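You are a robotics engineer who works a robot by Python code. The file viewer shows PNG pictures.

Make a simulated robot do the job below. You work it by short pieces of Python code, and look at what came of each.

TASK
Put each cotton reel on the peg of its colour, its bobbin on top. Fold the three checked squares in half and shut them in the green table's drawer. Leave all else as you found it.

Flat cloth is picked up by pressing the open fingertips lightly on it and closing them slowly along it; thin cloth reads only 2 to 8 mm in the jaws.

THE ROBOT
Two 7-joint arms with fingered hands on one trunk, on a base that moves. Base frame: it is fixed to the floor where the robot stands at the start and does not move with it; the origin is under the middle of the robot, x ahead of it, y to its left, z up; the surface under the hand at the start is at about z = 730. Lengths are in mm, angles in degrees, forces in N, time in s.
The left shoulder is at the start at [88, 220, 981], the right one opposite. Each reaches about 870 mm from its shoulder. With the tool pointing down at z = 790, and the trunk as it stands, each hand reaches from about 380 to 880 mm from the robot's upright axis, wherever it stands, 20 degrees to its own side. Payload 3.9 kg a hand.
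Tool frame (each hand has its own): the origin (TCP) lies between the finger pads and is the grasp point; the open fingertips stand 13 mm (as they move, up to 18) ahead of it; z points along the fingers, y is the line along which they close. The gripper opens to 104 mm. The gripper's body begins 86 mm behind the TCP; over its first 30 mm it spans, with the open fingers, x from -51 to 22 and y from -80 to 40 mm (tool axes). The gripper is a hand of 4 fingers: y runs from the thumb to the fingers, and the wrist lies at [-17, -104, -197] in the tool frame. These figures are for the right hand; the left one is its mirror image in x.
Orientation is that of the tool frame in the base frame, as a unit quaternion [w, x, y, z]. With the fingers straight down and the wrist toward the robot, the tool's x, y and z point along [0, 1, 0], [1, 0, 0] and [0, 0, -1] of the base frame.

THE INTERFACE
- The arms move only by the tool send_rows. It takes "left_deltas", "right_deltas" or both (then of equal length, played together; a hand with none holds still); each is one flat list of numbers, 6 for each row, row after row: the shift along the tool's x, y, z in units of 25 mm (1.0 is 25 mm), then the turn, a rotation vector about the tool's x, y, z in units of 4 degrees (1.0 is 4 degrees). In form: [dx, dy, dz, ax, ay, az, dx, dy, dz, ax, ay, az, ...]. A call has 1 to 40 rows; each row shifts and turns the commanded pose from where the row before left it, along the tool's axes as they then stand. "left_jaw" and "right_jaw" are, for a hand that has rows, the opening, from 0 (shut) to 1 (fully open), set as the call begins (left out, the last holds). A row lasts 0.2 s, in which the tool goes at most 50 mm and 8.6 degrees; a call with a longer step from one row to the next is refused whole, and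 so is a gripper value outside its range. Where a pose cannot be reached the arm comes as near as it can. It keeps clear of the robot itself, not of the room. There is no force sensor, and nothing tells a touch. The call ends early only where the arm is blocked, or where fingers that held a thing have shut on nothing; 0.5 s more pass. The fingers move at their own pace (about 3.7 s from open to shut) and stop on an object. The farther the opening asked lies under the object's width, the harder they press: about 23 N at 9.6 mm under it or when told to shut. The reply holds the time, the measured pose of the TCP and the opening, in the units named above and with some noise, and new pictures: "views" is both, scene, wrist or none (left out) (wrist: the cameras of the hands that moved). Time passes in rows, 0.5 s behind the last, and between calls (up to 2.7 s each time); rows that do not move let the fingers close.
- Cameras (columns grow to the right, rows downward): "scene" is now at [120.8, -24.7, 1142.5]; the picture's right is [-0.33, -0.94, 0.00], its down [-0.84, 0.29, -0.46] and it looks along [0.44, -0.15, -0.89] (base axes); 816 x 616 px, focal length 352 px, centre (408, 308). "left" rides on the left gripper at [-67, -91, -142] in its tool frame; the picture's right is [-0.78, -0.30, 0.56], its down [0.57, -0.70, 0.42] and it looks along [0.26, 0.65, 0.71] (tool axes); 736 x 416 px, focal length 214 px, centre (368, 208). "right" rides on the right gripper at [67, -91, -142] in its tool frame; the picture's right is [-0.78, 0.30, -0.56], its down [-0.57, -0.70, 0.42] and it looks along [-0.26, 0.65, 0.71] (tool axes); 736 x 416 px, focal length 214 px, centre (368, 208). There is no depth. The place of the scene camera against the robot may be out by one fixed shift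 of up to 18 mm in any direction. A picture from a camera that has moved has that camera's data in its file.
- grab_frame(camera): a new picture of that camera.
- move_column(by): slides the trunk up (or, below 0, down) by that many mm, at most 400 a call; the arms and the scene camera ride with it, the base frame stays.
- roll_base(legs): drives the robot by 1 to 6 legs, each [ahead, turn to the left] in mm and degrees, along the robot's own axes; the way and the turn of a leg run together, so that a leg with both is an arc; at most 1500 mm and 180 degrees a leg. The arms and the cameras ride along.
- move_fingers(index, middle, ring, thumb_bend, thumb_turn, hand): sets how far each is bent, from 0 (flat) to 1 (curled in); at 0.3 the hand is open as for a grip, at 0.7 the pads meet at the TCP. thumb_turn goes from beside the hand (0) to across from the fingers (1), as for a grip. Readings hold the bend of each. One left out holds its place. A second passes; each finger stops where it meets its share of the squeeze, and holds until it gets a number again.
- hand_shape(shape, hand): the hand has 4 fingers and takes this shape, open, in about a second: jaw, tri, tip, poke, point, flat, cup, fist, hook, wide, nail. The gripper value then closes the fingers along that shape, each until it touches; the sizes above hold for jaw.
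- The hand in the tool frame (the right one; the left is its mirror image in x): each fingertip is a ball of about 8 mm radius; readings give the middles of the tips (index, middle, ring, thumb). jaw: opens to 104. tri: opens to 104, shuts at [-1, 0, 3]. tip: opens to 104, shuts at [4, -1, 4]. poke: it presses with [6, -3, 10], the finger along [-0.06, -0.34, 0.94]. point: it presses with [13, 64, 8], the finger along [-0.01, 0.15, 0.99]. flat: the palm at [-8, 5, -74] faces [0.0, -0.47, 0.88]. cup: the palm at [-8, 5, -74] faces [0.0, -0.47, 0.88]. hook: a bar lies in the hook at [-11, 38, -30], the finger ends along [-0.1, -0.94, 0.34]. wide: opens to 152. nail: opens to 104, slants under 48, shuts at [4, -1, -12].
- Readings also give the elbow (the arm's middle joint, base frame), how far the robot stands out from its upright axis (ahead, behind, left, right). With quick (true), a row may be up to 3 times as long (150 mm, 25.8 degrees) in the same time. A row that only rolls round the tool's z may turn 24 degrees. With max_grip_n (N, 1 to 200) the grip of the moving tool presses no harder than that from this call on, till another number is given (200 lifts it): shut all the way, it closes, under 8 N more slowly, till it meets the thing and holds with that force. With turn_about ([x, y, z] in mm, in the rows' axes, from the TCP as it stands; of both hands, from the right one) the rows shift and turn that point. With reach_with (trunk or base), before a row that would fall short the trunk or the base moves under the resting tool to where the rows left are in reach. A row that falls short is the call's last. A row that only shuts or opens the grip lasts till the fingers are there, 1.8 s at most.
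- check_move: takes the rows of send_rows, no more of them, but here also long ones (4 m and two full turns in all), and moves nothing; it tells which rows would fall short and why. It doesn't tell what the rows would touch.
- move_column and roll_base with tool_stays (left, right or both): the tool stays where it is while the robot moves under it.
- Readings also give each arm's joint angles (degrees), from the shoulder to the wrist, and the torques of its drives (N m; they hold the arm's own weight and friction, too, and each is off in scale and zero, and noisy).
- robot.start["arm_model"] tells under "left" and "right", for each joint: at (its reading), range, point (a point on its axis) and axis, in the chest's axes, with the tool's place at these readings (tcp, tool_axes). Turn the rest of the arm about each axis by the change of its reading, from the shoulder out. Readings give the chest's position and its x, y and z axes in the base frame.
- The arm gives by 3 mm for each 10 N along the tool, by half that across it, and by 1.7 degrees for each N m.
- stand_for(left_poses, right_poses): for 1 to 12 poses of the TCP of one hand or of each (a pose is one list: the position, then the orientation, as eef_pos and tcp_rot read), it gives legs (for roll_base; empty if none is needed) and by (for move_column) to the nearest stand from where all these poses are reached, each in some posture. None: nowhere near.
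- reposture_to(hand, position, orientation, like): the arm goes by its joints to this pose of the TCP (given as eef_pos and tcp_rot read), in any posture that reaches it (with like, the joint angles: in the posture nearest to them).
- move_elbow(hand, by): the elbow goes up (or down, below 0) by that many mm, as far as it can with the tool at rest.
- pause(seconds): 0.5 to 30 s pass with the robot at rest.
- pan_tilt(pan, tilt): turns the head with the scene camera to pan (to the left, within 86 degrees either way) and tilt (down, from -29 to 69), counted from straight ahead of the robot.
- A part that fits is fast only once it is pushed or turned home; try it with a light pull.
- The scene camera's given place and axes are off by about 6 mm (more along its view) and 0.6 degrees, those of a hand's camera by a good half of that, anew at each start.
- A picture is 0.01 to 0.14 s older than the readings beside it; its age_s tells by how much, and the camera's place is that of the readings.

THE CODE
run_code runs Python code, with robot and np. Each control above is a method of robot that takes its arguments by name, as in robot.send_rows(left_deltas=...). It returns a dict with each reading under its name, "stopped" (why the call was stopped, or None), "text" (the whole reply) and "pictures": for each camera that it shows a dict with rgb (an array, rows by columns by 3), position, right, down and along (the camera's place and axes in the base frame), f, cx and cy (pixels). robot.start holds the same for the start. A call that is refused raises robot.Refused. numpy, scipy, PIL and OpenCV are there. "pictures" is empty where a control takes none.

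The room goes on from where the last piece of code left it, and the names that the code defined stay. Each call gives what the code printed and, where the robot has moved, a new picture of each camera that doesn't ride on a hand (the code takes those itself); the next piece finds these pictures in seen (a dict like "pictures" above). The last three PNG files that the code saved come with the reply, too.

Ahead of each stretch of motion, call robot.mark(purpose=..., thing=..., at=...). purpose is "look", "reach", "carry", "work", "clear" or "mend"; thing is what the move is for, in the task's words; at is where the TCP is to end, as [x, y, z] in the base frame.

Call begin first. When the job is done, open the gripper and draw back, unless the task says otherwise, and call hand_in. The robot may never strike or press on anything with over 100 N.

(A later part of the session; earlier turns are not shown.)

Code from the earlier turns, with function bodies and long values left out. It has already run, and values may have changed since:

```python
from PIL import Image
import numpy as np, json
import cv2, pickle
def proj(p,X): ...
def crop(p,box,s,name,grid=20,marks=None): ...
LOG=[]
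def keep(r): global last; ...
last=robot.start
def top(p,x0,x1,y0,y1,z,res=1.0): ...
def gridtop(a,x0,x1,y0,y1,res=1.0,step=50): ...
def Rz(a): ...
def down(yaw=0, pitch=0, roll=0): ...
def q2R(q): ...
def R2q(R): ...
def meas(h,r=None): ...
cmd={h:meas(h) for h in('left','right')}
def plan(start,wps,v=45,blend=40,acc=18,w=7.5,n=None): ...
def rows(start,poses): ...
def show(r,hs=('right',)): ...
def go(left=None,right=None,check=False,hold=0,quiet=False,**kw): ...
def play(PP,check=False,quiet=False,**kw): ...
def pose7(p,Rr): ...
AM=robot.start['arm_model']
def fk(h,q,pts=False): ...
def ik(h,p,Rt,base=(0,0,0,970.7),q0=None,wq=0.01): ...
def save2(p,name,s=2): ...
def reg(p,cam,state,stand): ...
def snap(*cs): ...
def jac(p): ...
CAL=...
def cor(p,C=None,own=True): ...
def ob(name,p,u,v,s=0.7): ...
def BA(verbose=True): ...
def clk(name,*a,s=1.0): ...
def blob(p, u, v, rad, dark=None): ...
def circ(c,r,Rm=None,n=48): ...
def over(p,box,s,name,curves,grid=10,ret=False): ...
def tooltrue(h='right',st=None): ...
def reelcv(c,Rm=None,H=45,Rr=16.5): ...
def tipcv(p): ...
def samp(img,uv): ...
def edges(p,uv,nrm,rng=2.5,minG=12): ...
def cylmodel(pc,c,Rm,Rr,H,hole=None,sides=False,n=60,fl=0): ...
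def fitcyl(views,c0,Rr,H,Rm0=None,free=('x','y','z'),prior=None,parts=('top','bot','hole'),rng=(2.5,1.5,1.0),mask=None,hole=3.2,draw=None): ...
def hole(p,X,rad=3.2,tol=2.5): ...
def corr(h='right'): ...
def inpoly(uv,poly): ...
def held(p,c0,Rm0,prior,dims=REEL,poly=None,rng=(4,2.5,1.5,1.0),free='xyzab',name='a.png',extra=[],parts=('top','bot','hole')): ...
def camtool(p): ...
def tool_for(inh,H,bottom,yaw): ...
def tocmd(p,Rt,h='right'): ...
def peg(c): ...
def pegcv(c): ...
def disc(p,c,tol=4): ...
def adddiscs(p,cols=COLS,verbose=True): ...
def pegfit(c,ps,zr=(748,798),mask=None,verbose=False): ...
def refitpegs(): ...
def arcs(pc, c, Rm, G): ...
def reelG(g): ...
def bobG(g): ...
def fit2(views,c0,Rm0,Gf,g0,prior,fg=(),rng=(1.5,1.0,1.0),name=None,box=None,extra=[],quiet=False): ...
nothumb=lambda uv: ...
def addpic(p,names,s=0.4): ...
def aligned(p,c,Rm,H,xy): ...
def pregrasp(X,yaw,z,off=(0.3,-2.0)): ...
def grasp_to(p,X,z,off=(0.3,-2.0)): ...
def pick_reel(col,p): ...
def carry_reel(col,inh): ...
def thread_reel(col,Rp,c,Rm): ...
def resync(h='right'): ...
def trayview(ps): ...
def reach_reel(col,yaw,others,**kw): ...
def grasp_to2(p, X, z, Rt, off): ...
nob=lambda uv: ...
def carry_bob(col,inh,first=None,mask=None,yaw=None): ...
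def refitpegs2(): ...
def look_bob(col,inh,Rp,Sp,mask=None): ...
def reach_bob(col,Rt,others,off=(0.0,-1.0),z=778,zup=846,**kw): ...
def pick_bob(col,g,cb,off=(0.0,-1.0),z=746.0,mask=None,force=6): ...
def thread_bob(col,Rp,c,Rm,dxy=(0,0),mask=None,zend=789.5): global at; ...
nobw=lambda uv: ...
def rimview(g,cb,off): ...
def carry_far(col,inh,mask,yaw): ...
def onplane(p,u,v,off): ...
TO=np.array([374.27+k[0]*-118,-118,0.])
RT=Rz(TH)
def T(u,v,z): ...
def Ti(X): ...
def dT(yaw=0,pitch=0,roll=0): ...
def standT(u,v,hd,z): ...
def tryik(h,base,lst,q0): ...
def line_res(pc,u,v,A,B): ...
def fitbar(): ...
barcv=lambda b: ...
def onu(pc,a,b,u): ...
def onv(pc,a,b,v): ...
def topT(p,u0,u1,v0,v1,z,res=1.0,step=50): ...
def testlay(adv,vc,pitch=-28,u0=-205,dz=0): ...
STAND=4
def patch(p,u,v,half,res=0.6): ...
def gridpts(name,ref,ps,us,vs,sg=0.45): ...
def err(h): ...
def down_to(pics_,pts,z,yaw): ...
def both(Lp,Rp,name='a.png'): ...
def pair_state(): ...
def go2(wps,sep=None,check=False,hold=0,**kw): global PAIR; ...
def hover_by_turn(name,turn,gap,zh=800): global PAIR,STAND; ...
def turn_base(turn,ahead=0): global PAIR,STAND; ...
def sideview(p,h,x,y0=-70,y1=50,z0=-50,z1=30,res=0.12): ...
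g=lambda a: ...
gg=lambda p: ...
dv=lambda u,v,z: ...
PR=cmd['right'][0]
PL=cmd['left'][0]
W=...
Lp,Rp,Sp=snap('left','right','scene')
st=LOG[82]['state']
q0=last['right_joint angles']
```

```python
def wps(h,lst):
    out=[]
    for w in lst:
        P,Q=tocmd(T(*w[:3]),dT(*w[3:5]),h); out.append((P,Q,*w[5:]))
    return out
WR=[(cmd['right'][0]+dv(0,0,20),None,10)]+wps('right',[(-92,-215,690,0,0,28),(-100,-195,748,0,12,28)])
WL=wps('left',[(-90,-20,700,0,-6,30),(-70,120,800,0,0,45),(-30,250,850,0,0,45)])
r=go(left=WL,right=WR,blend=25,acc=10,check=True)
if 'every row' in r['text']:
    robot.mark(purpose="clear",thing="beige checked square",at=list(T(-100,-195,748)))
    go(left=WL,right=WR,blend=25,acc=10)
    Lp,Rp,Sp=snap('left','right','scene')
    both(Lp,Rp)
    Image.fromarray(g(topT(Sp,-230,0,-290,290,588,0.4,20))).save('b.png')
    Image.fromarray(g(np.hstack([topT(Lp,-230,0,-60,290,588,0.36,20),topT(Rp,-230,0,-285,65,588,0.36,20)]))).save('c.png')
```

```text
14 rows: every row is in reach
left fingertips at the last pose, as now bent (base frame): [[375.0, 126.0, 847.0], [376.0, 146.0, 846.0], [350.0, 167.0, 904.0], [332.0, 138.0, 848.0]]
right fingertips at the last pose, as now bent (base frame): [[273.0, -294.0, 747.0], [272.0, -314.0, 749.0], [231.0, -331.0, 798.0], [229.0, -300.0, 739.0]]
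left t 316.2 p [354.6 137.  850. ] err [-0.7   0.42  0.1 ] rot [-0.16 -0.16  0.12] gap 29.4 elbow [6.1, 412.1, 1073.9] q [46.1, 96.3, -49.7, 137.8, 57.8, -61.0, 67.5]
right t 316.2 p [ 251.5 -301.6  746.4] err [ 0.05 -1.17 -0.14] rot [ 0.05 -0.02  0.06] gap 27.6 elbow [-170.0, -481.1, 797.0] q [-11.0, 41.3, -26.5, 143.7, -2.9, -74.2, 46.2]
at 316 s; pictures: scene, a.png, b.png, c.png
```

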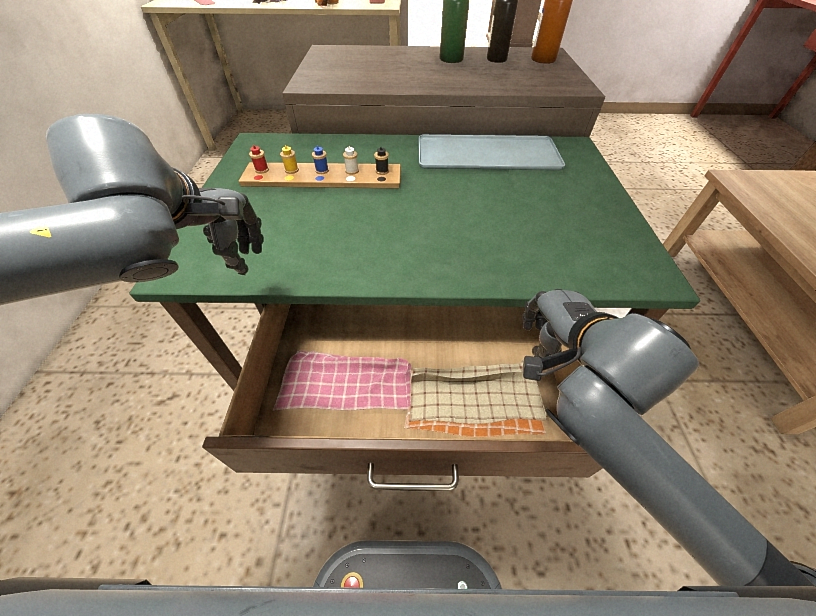

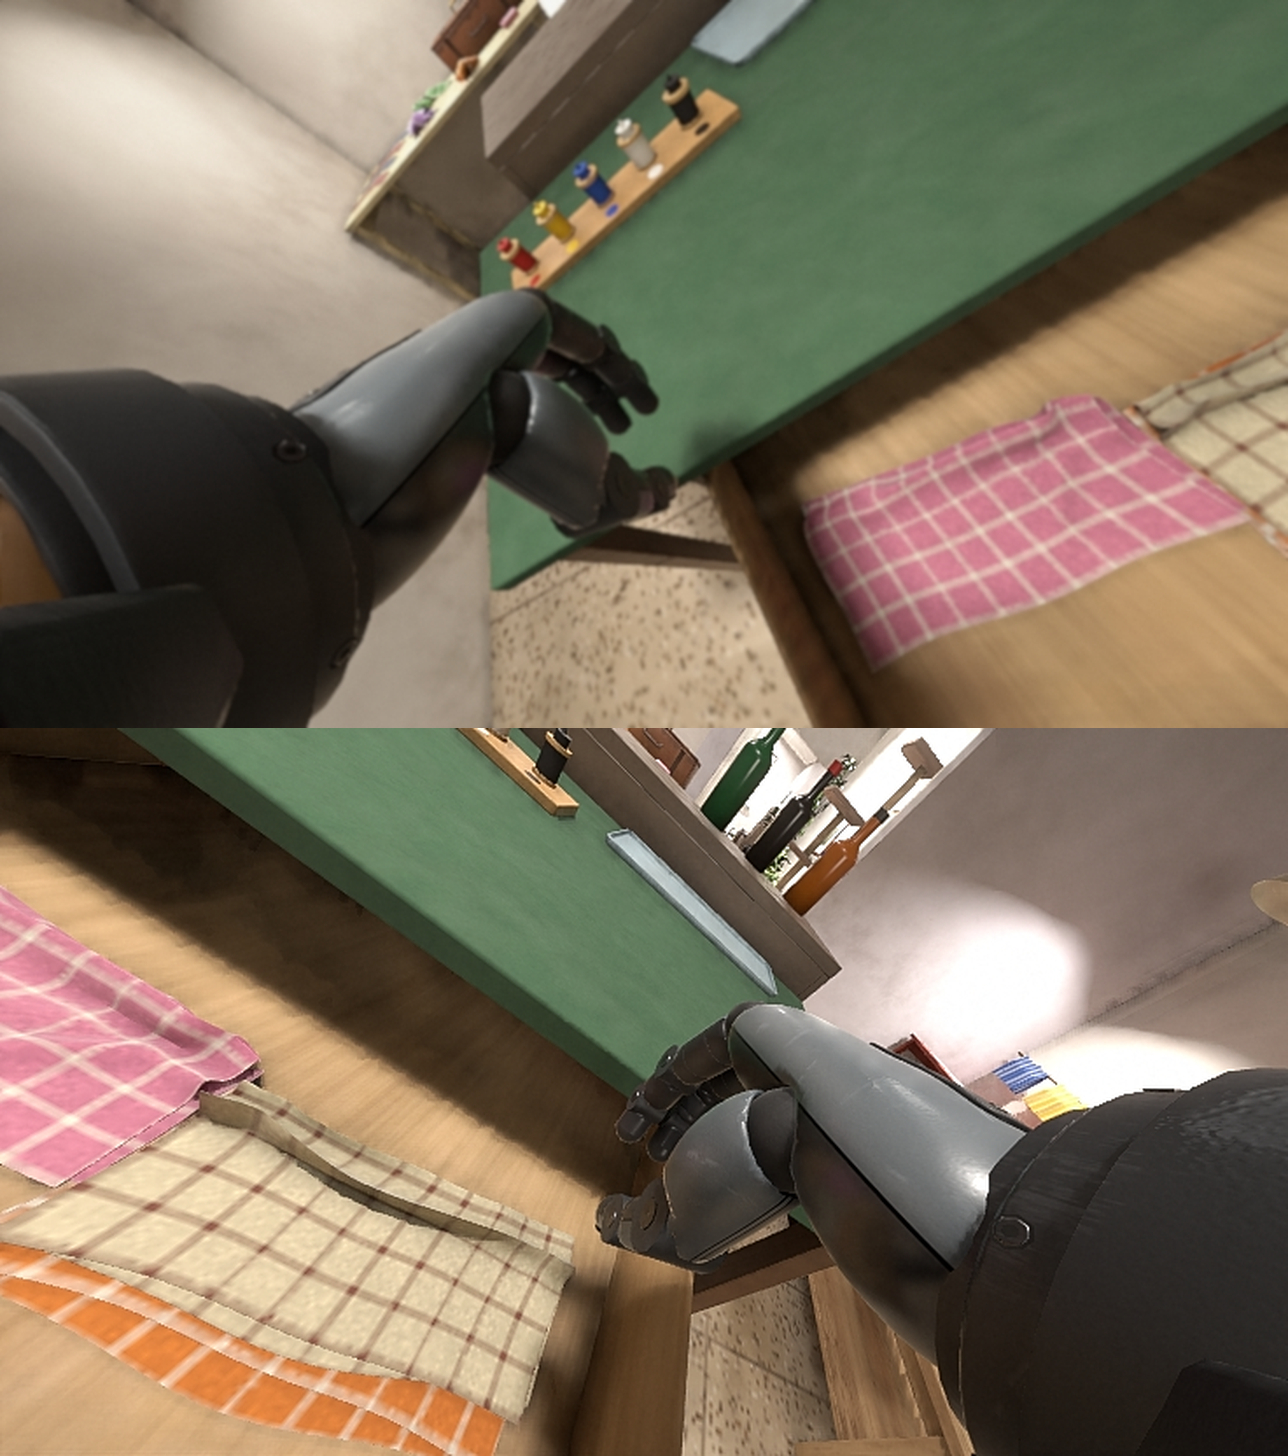

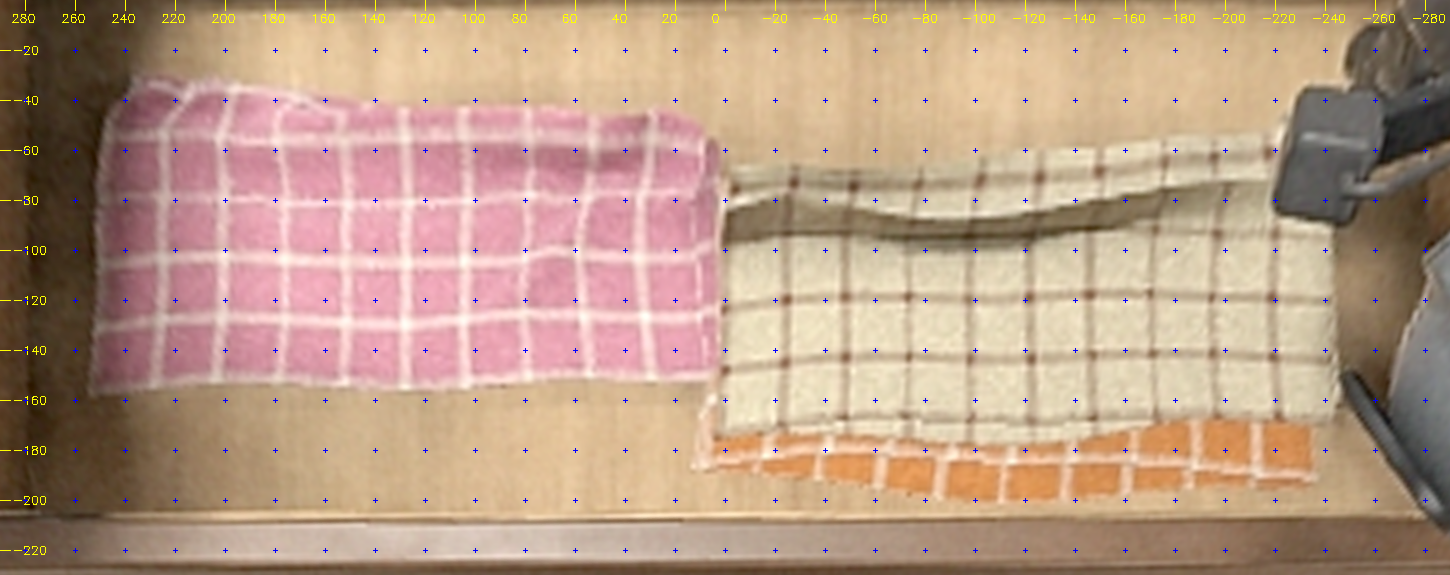

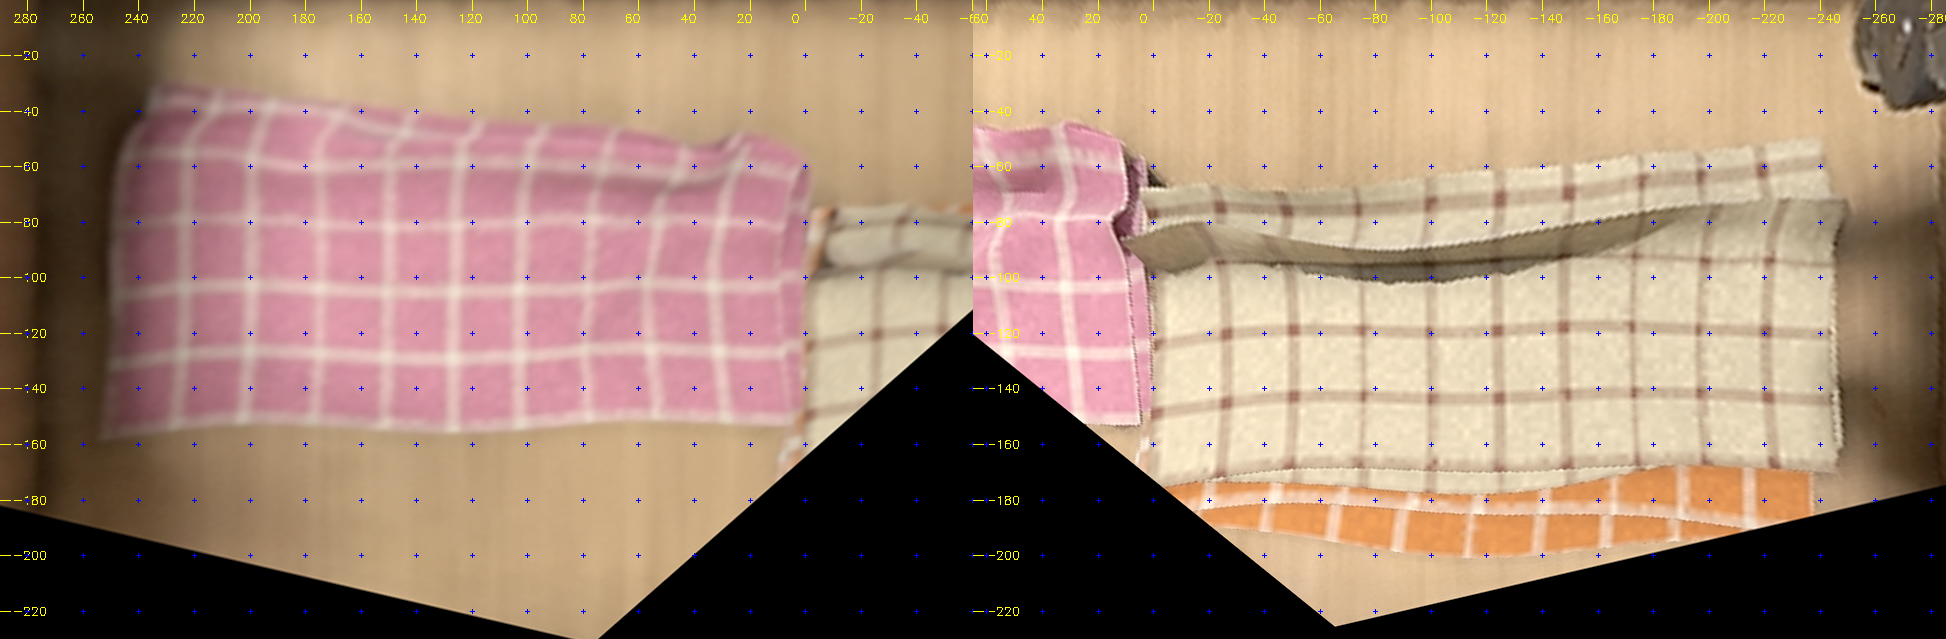

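```python
robot.mark(purpose="reach",thing="green table's drawer",at=list(T(-292,-120,636)))
r=keep(robot.roll_base(legs=[[-190,0]])); print(r['stopped'],Ti(r['chest position']),r['robot x, y, heading'])
for h in cmd: cmd[h]=meas(h)
STAND+=1; CAL['stand%d'%STAND]=np.zeros(4)
Sp,Rp=snap('scene','right')
print([Ti(tooltrue(h)[0]) for h in cmd])
Image.fromarray(np.vstack([topT(Sp,-320,-200,-320,320,701.5,0.5,20),topT(Sp,-40,40,-520,520,728.5,0.8125,20)[:,:1280]])).save('b.png')
WR=wps('right',[(-322,-160,712,0,34,30),(-300,-120,638,0,54,25),(-284,-120,634,0,56,10)])
r=go(right=WR,blend=[25,10],acc=10,check=True)
WP=WR+wps('right',[(-150,-120,632,0,57,30),(-15,-120,630,0,58,30)])
r=go(right=WP,blend=[25,10,0,0],acc=10,check=True)
```

```text
None [-730.78    0.45 1022.7 ] [-367.5, -60.4, -4.3]
[array([-212.04,  247.25,  849.08]), array([-282.47, -197.28,  749.03])]
10 rows: every row is in reach
right fingertips at the last pose, as now bent (base frame): [[85.0, -205.0, 646.0], [84.0, -225.0, 648.0], [19.0, -240.0, 656.0], [59.0, -213.0, 610.0]]
21 rows: every row is in reach
right fingertips at the last pose, as now bent (base frame): [[354.0, -226.0, 643.0], [352.0, -246.0, 644.0], [288.0, -261.0, 650.0], [329.0, -234.0, 606.0]]
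at 318 s; pictures: scene, b.png
```

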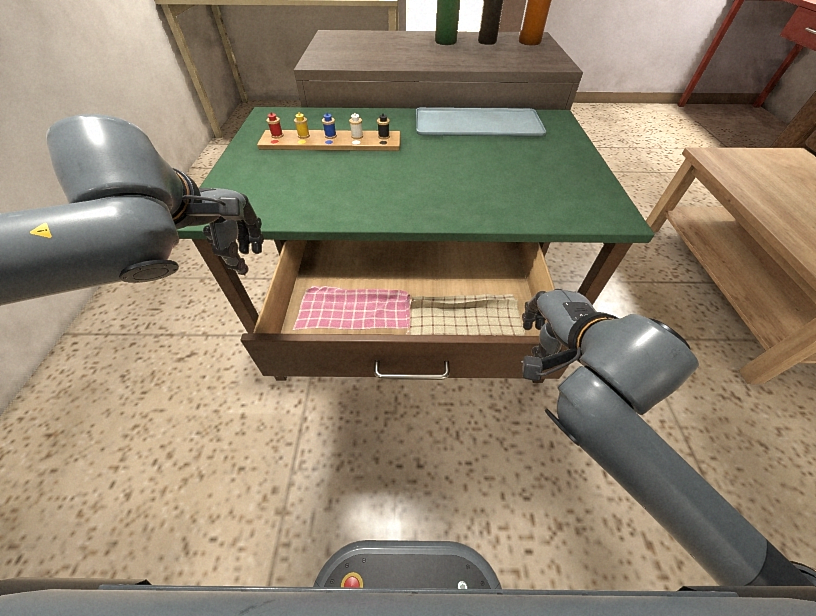

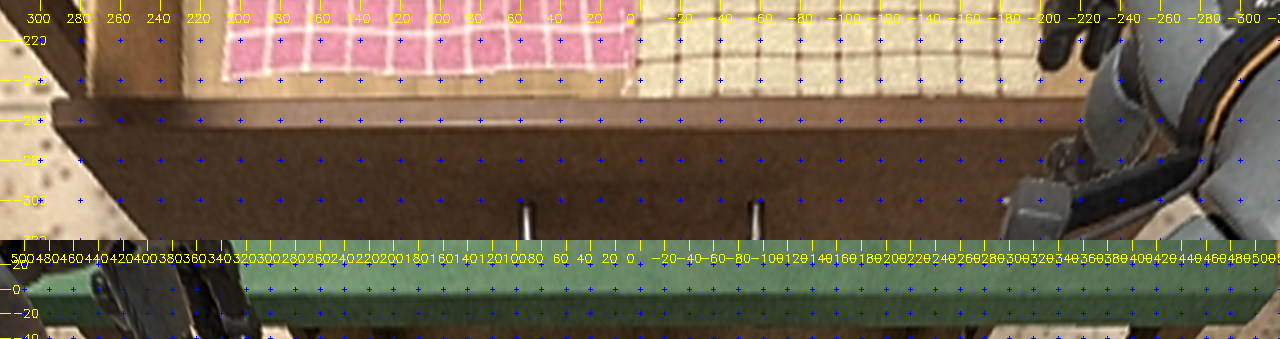

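```python
WR=wps('right',[(-322,-160,712,0,34,30),(-304,-120,638,0,54,25),(-286,-120,634,0,56,10)])
robot.mark(purpose="reach",thing="green table's drawer",at=list(T(-286,-120,634)))
r=go(right=WR,blend=[25,10],acc=10,right_jaw=0,max_grip_n=20)
print(Ti(tooltrue('right')[0]),last['right_fingertips'])
if not r['stopped'] and np.abs(err('right')).max()<3:
    WP=wps('right',[(-270,-120,634,0,56,7),(-150,-120,632,0,57,24),(-45,-120,630,0,58,24),(-14,-120,630,0,58,9)])
    c=go(right=WP,blend=0,acc=4,check=True)
    if 'every row' in c['text']:
        robot.mark(purpose="work",thing="green table's drawer",at=list(T(-5,-120,630)))
        r=go(right=WP,blend=0,acc=4)
        print(Ti(tooltrue('right')[0]),err('right'),last['right_fingertips'],last['right_joint torques'])
Sp,Rp=snap('scene','right'); save2(Rp,'a.png'); crop(Sp,(200,200,620,340),3,'b.png')
```

```text
right t 320.2 p [  67.3 -212.4  631.3] err [-1.03  0.95  1.12] rot [-0.18 -0.27  0.  ] gap 0.0 elbow [-417.1, -400.0, 773.9] q [-22.7, 28.4, -36.5, 101.0, -115.2, -42.3, 130.9]
[-287.59 -121.64  634.38] [[6.4, 5.3, 4.4], [-10.9, 1.4, 2.8], [-30.4, -6.0, -59.7], [0.2, -6.6, 2.4]]
20 rows: every row is in reach
right fingertips at the last pose, as now bent (base frame): [[346.0, -225.0, 629.0], [343.0, -243.0, 627.0], [284.0, -258.0, 655.0], [338.0, -231.0, 620.0]]
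right t 324.5 p [ 339.7 -231.3  628. ] err [-1.29  0.82  1.49] rot [ 0.16  0.   -0.09] gap 0.0 elbow [-176.0, -357.1, 771.9] q [22.3, 16.4, -32.0, 53.4, -114.0, -34.9, 145.6]
[ -15.3  -119.26  631.48] [-1.35  0.72  1.49] [[7.5, 2.8, 3.1], [-10.9, 1.4, 2.8], [-29.8, -5.7, -59.6], [-1.0, -8.5, 2.1]] [19.14, 2.1, 3.29, 10.88, 0.5, -1.0, -0.04]
at 325 s; pictures: scene, a.png, b.png
```

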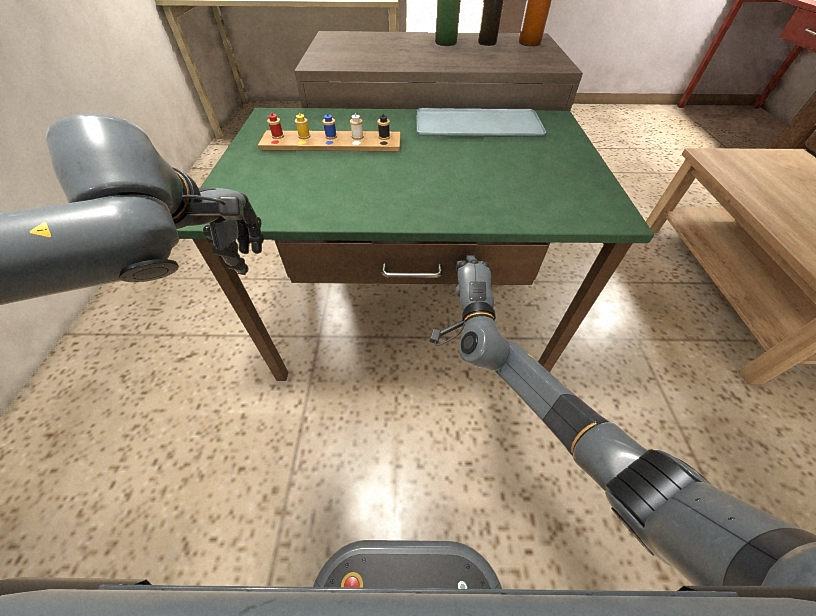

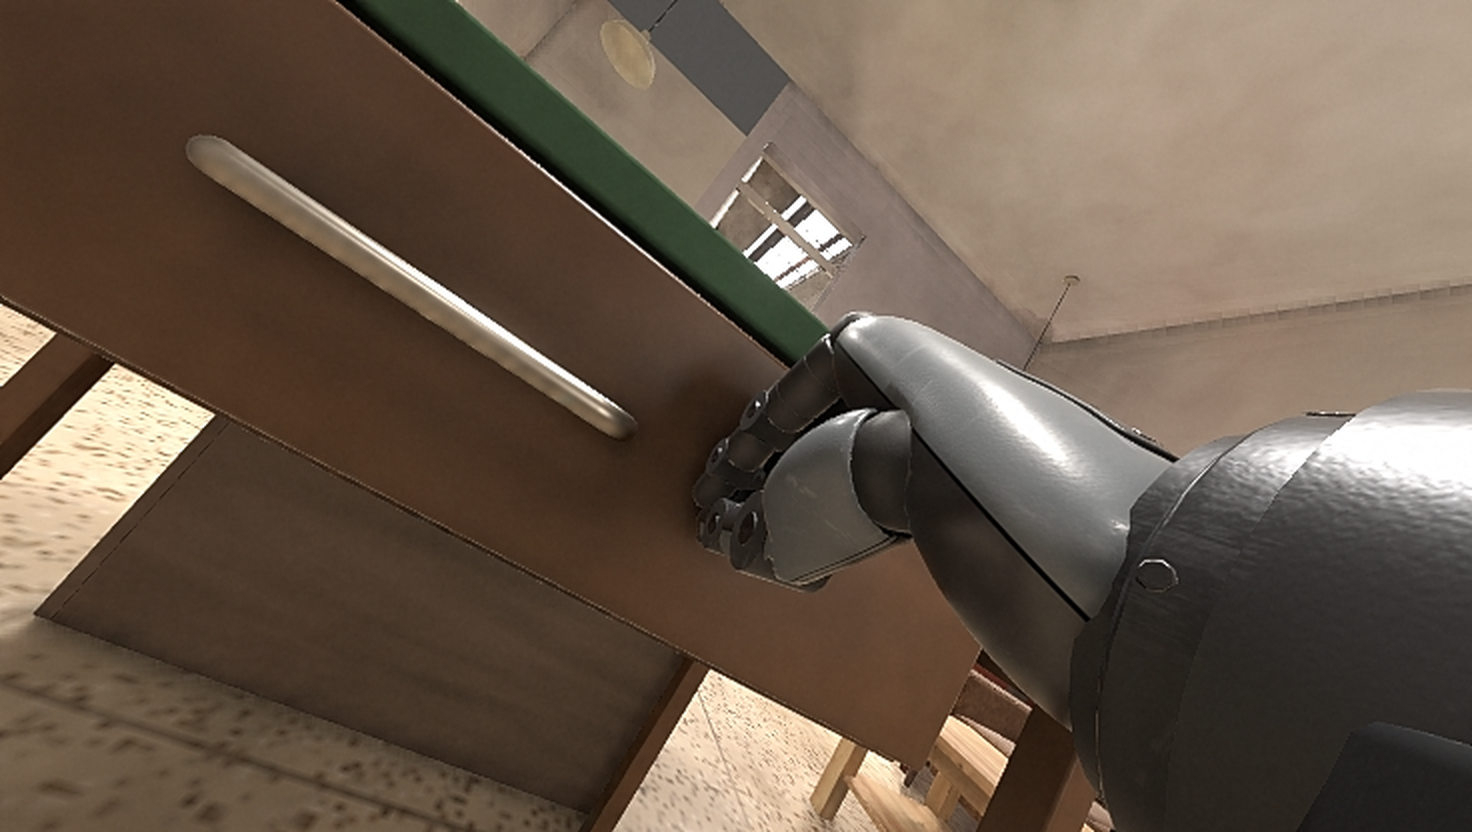

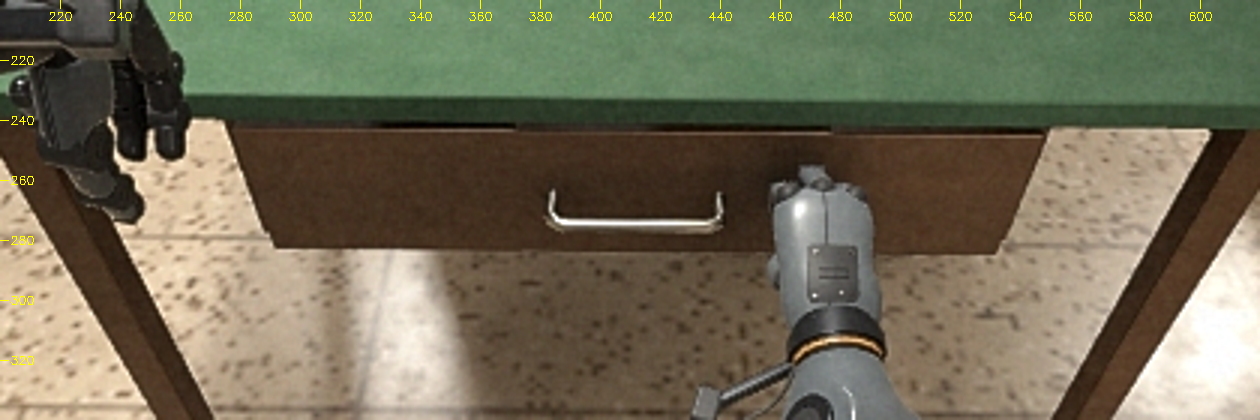

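```python
robot.mark(purpose="work",thing="green table's drawer",at=list(T(-5,-120,630)))
r=go(right=[(cmd['right'][0]+dv(13,0,0),None,3)],acc=4)
print(Ti(tooltrue('right')[0]),err('right'),last['right_fingertips'],last['right_joint torques'])
Sp,Rp=snap('scene','right'); save2(Rp,'a.png')
old=LOG[79]
def frontT(p,u,v0=-330,v1=330,z0=550,z1=740,res=0.5):
    pc=cor(p); Z,V=np.meshgrid(np.arange(z1,z0,-res),np.arange(v1,v0,-res),indexing='ij')
    P=TO+RT.apply(np.stack([np.full_like(Z,u,dtype=float),V,Z],-1).reshape(-1,3)); uv=(proj(pc,P)-0.5).reshape(*Z.shape,2).astype(np.float32)
    a=cv2.remap(p['rgb'],uv[...,0],uv[...,1],cv2.INTER_CUBIC); a=(255*(a/255.)**0.7).astype(np.uint8)
    for z in range(z0+10,z1,20):
        cv2.putText(a,str(z),(2,int((z1-z)/res)+4),cv2.FONT_HERSHEY_SIMPLEX,0.4,(255,255,0),1)
        for v in range(v0+10,v1,40): cv2.drawMarker(a,(int((v1-v)/res),int((z1-z)/res)),(0,0,255),cv2.MARKER_CROSS,5,1)
    return a
Image.fromarray(np.vstack([frontT(old,10),frontT(Sp,10)])).save('b.png')
```

```text
right t 325.9 p [ 352.3 -232.7  627.5] err [-1.66  0.4   0.99] rot [ 0.16  0.   -0.09] gap 0.0 elbow [-162.0, -354.0, 778.0] q [25.1, 16.0, -32.6, 49.5, -114.5, -35.1, 147.7]
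[  -2.69 -119.47  630.95] [-1.68  0.27  0.99] [[7.5, 2.8, 3.1], [-10.9, 1.4, 2.8], [-29.8, -5.7, -59.6], [-1.0, -8.5, 2.1]] [20.25, 2.26, 3.24, 9.84, 0.43, -1.18, 0.06]
at 326 s; pictures: scene, a.png, b.png
```

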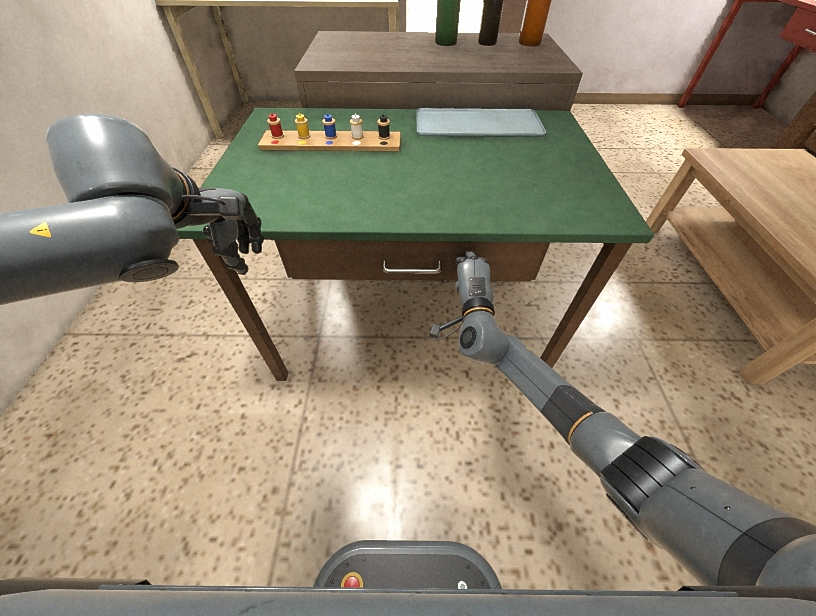

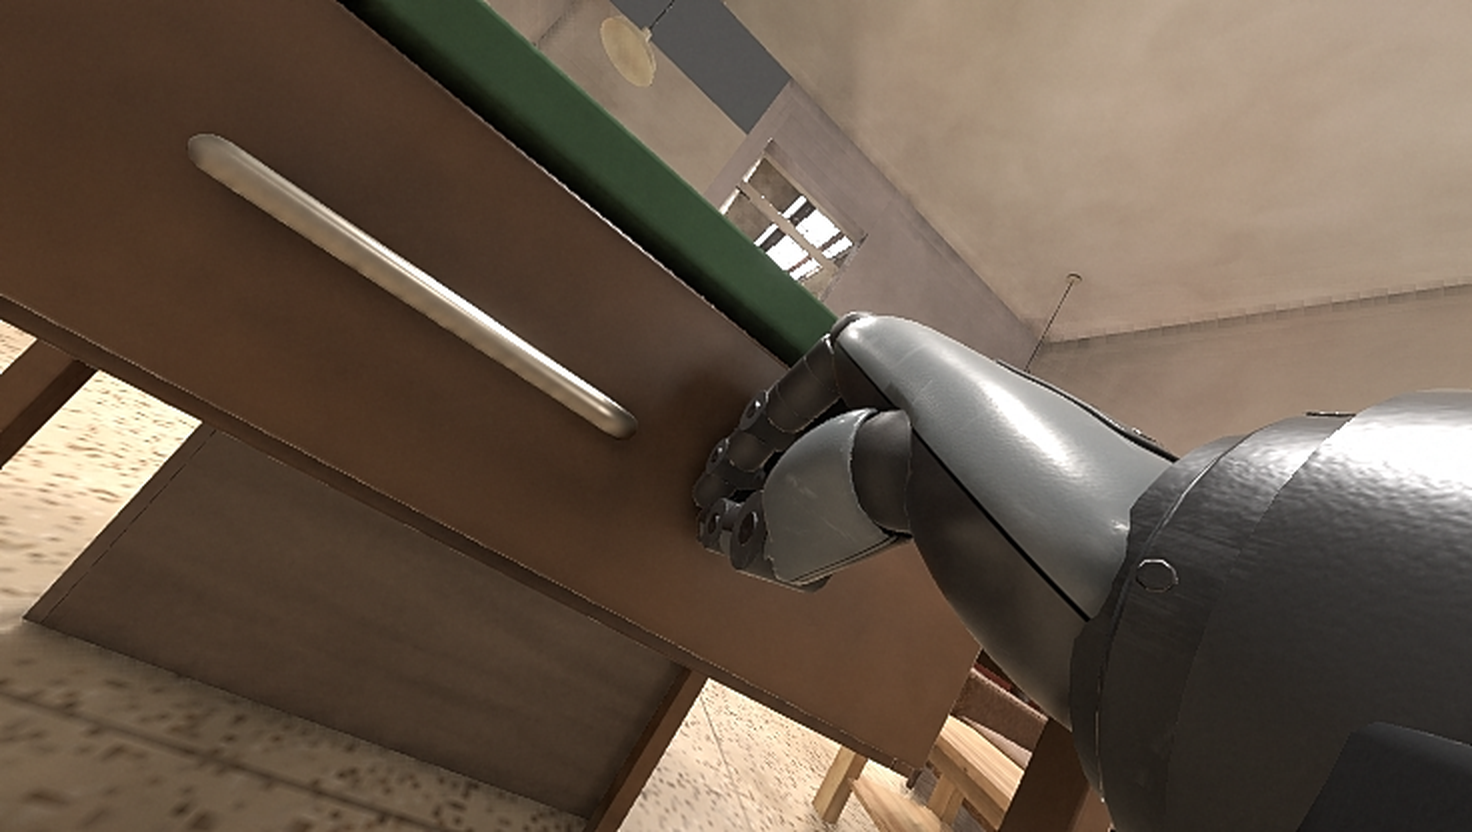

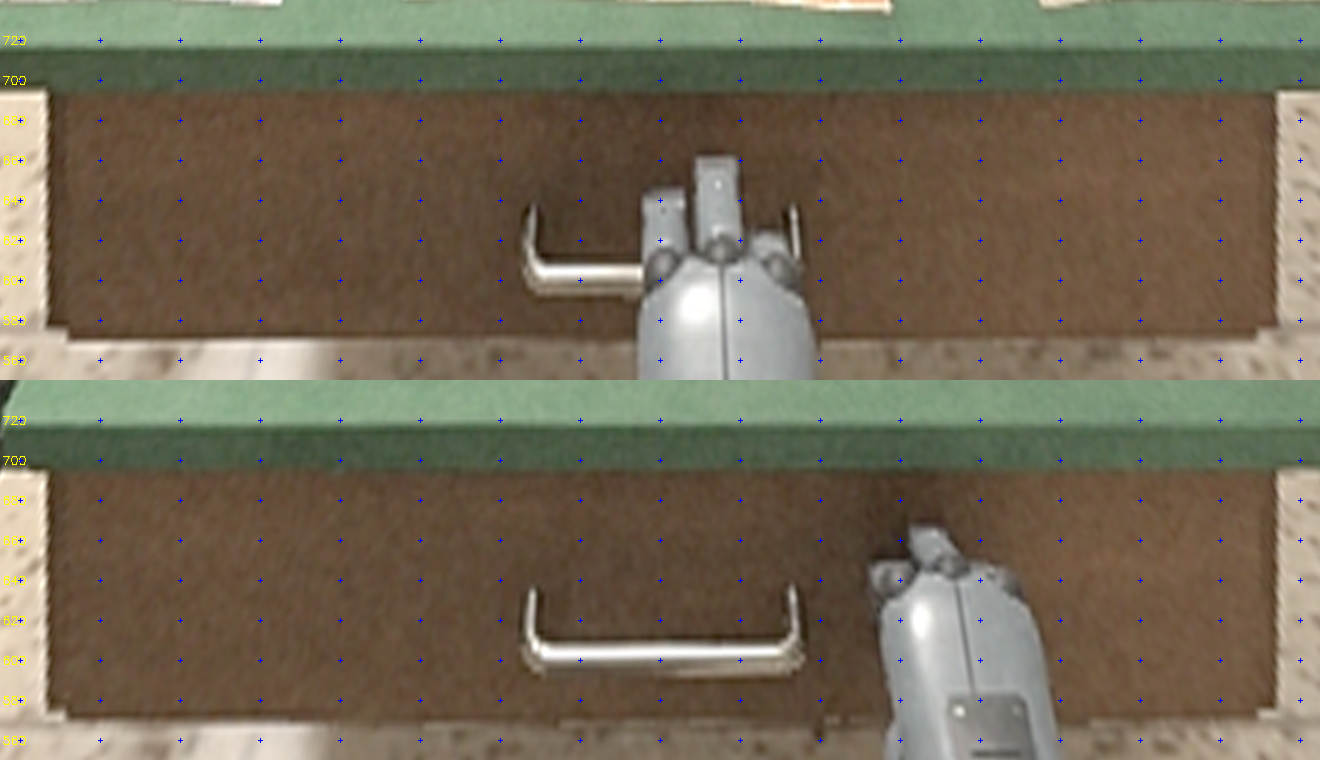

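```python
r=go(right=[(cmd['right'][0]+dv(3,0,0),None,2)],acc=4)
print(Ti(tooltrue('right')[0]),err('right'),last['right_fingertips'],last['right_joint torques'])
Sp=snap('scene')
Image.fromarray(np.vstack([frontT(old,10),frontT(Sp,10)])).save('b.png')
```

```text
right t 326.4 p [ 353.9 -232.8  628. ] err [-3.05  0.52  1.49] rot [ 0.16  0.   -0.09] gap 0.0 elbow [-160.1, -353.0, 778.8] q [25.5, 15.9, -32.6, 48.9, -114.5, -35.2, 148.0]
[  -1.1  -119.42  631.44] [-3.08  0.29  1.49] [[7.5, 2.8, 3.1], [-11.5, 1.5, 2.8], [-29.8, -5.7, -59.6], [-1.0, -8.5, 2.1]] [21.68, 2.51, 3.58, 9.94, 0.56, -1.11, 0.0]
at 326 s; pictures: scene, b.png
```

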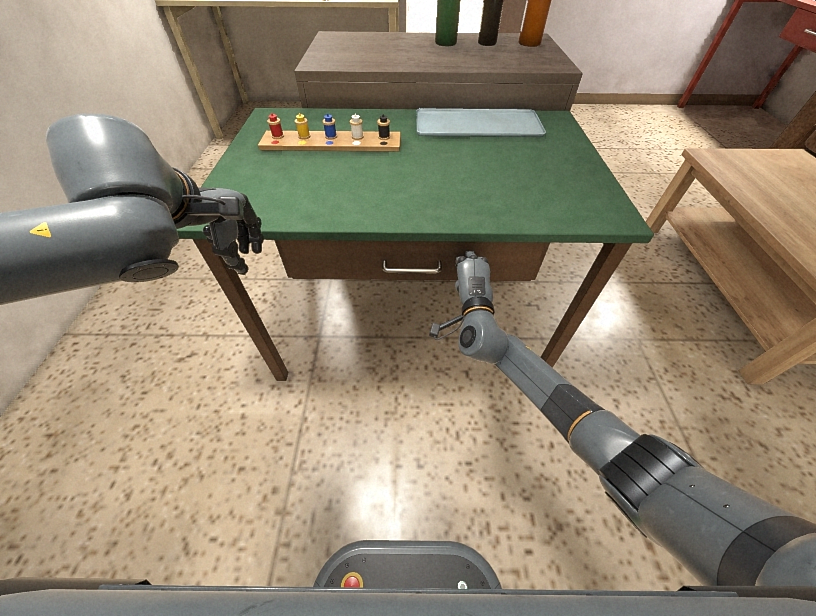

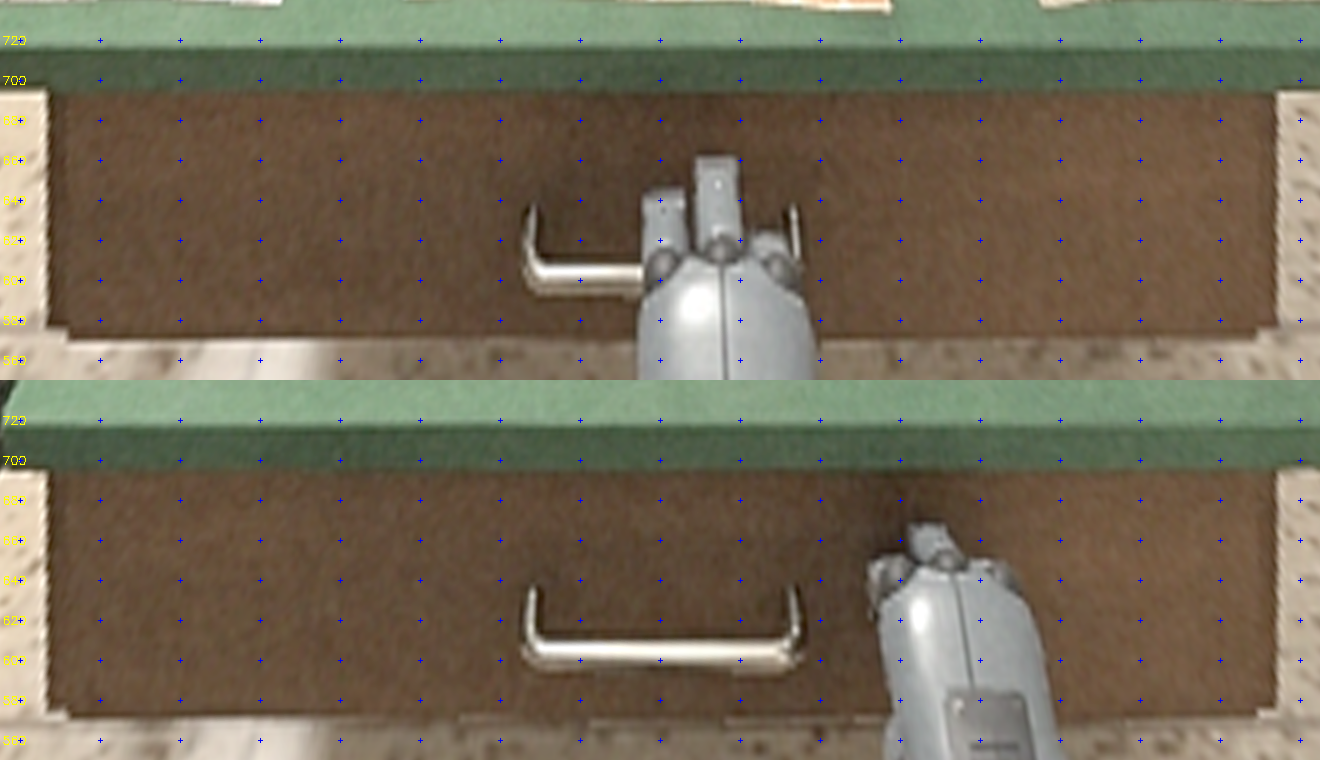

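```python
WR=wps('right',[(-50,-122,632,0,58,20),(-170,-200,690,0,50,22)])
c=go(right=WR,left=[(cmd['left'][0],None)],blend=25,acc=8,check=True)
if 'every row' in c['text']:
    robot.mark(purpose="clear",thing="green table's drawer",at=list(T(-170,-200,690)))
    r=go(right=WR,left=[(cmd['left'][0],None)],blend=25,acc=8,left_jaw=1,right_jaw=1,hold=3)
Sp,Lp,Rp=snap('scene','left','right')
Image.fromarray(np.vstack([frontT(old,10),frontT(Sp,10)])).save('b.png')
crop(Sp,(235,90,565,170),5,'c.png',grid=0); both(Lp,Rp)
print(last['left_finger_gap'],last['right_finger_gap'],[Ti(tooltrue(h)[0]) for h in cmd])
```

```text
12 rows: every row is in reach
left fingertips at the last pose, as now bent (base frame): [[193.0, 137.0, 847.0], [194.0, 157.0, 846.0], [167.0, 178.0, 904.0], [149.0, 149.0, 848.0]]
right fingertips at the last pose, as now bent (base frame): [[183.0, -292.0, 687.0], [181.0, -310.0, 685.0], [128.0, -326.0, 720.0], [175.0, -300.0, 679.0]]
left t 329.5 p [172.2 148.  849.9] err [-1.3  0.5  1. ] rot [-0.08 -0.08 -0.  ] gap 103.7 elbow [-175.1, 425.0, 1073.9] q [46.2, 96.3, -49.7, 137.9, 57.8, -61.1, 67.6]
right t 329.5 p [ 178.4 -299.2  686.5] err [-1.23  0.4   0.53] rot [-0.04 -0.22 -0.21] gap 100.5 elbow [-374.1, -371.9, 750.9] q [-15.7, 19.3, -15.8, 102.3, -93.7, -14.6, 109.4]
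103.7 100.5 [array([-213.38,  247.65,  850.08]), array([-171.78, -200.79,  689.66])]
at 330 s; pictures: scene, b.png, c.png, a.png
```

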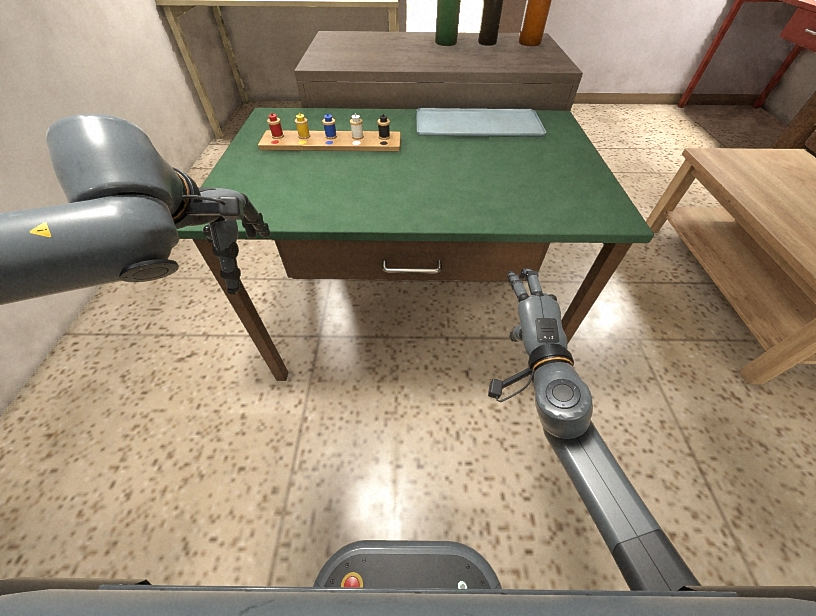

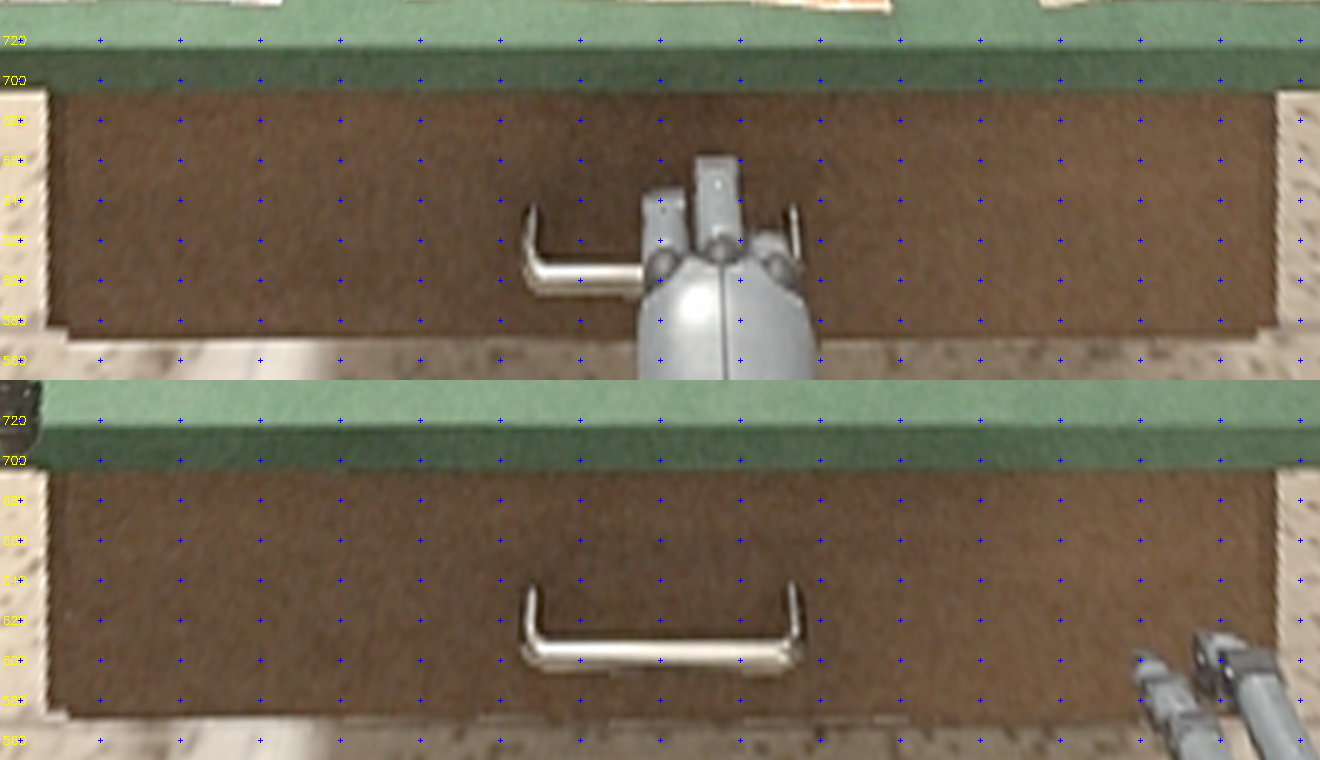

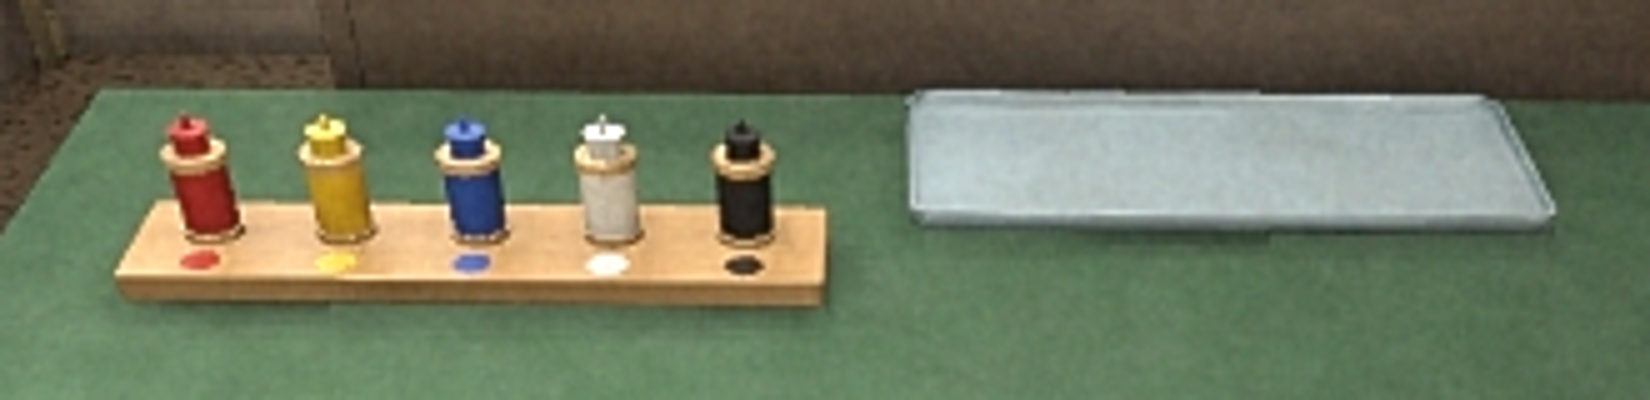

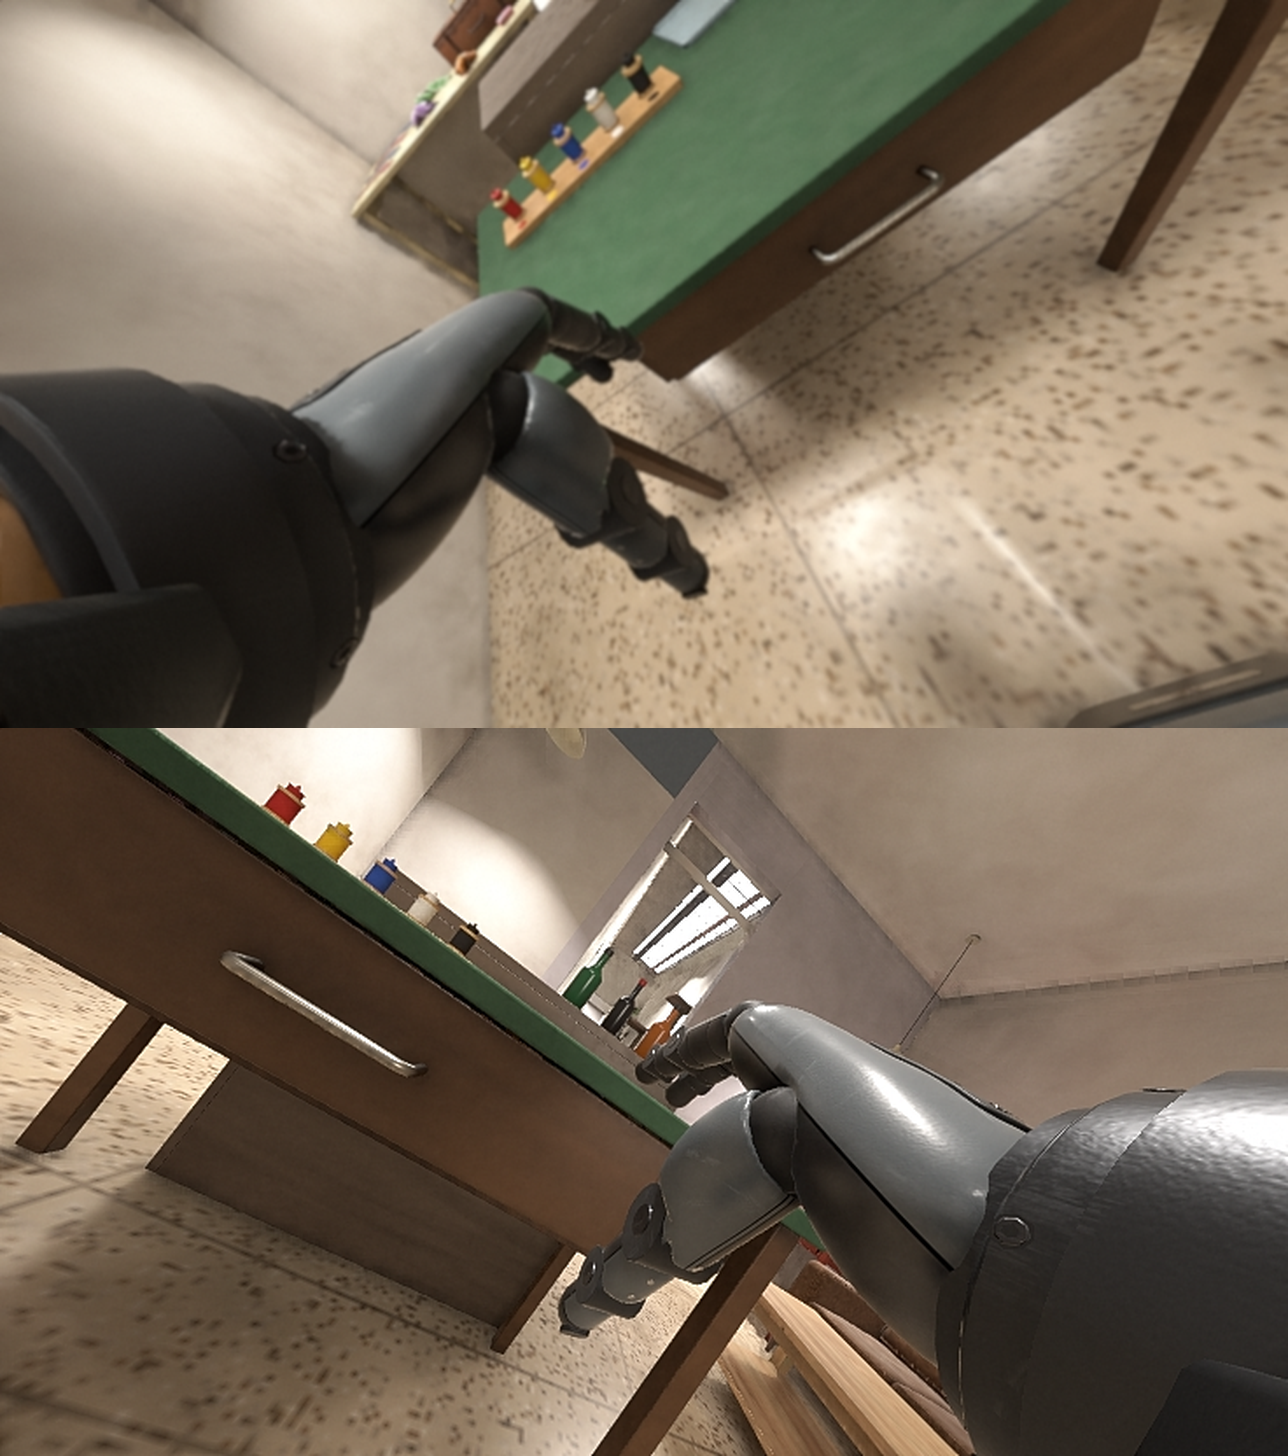

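Request:
hand_in()

```text
Handed in.
```

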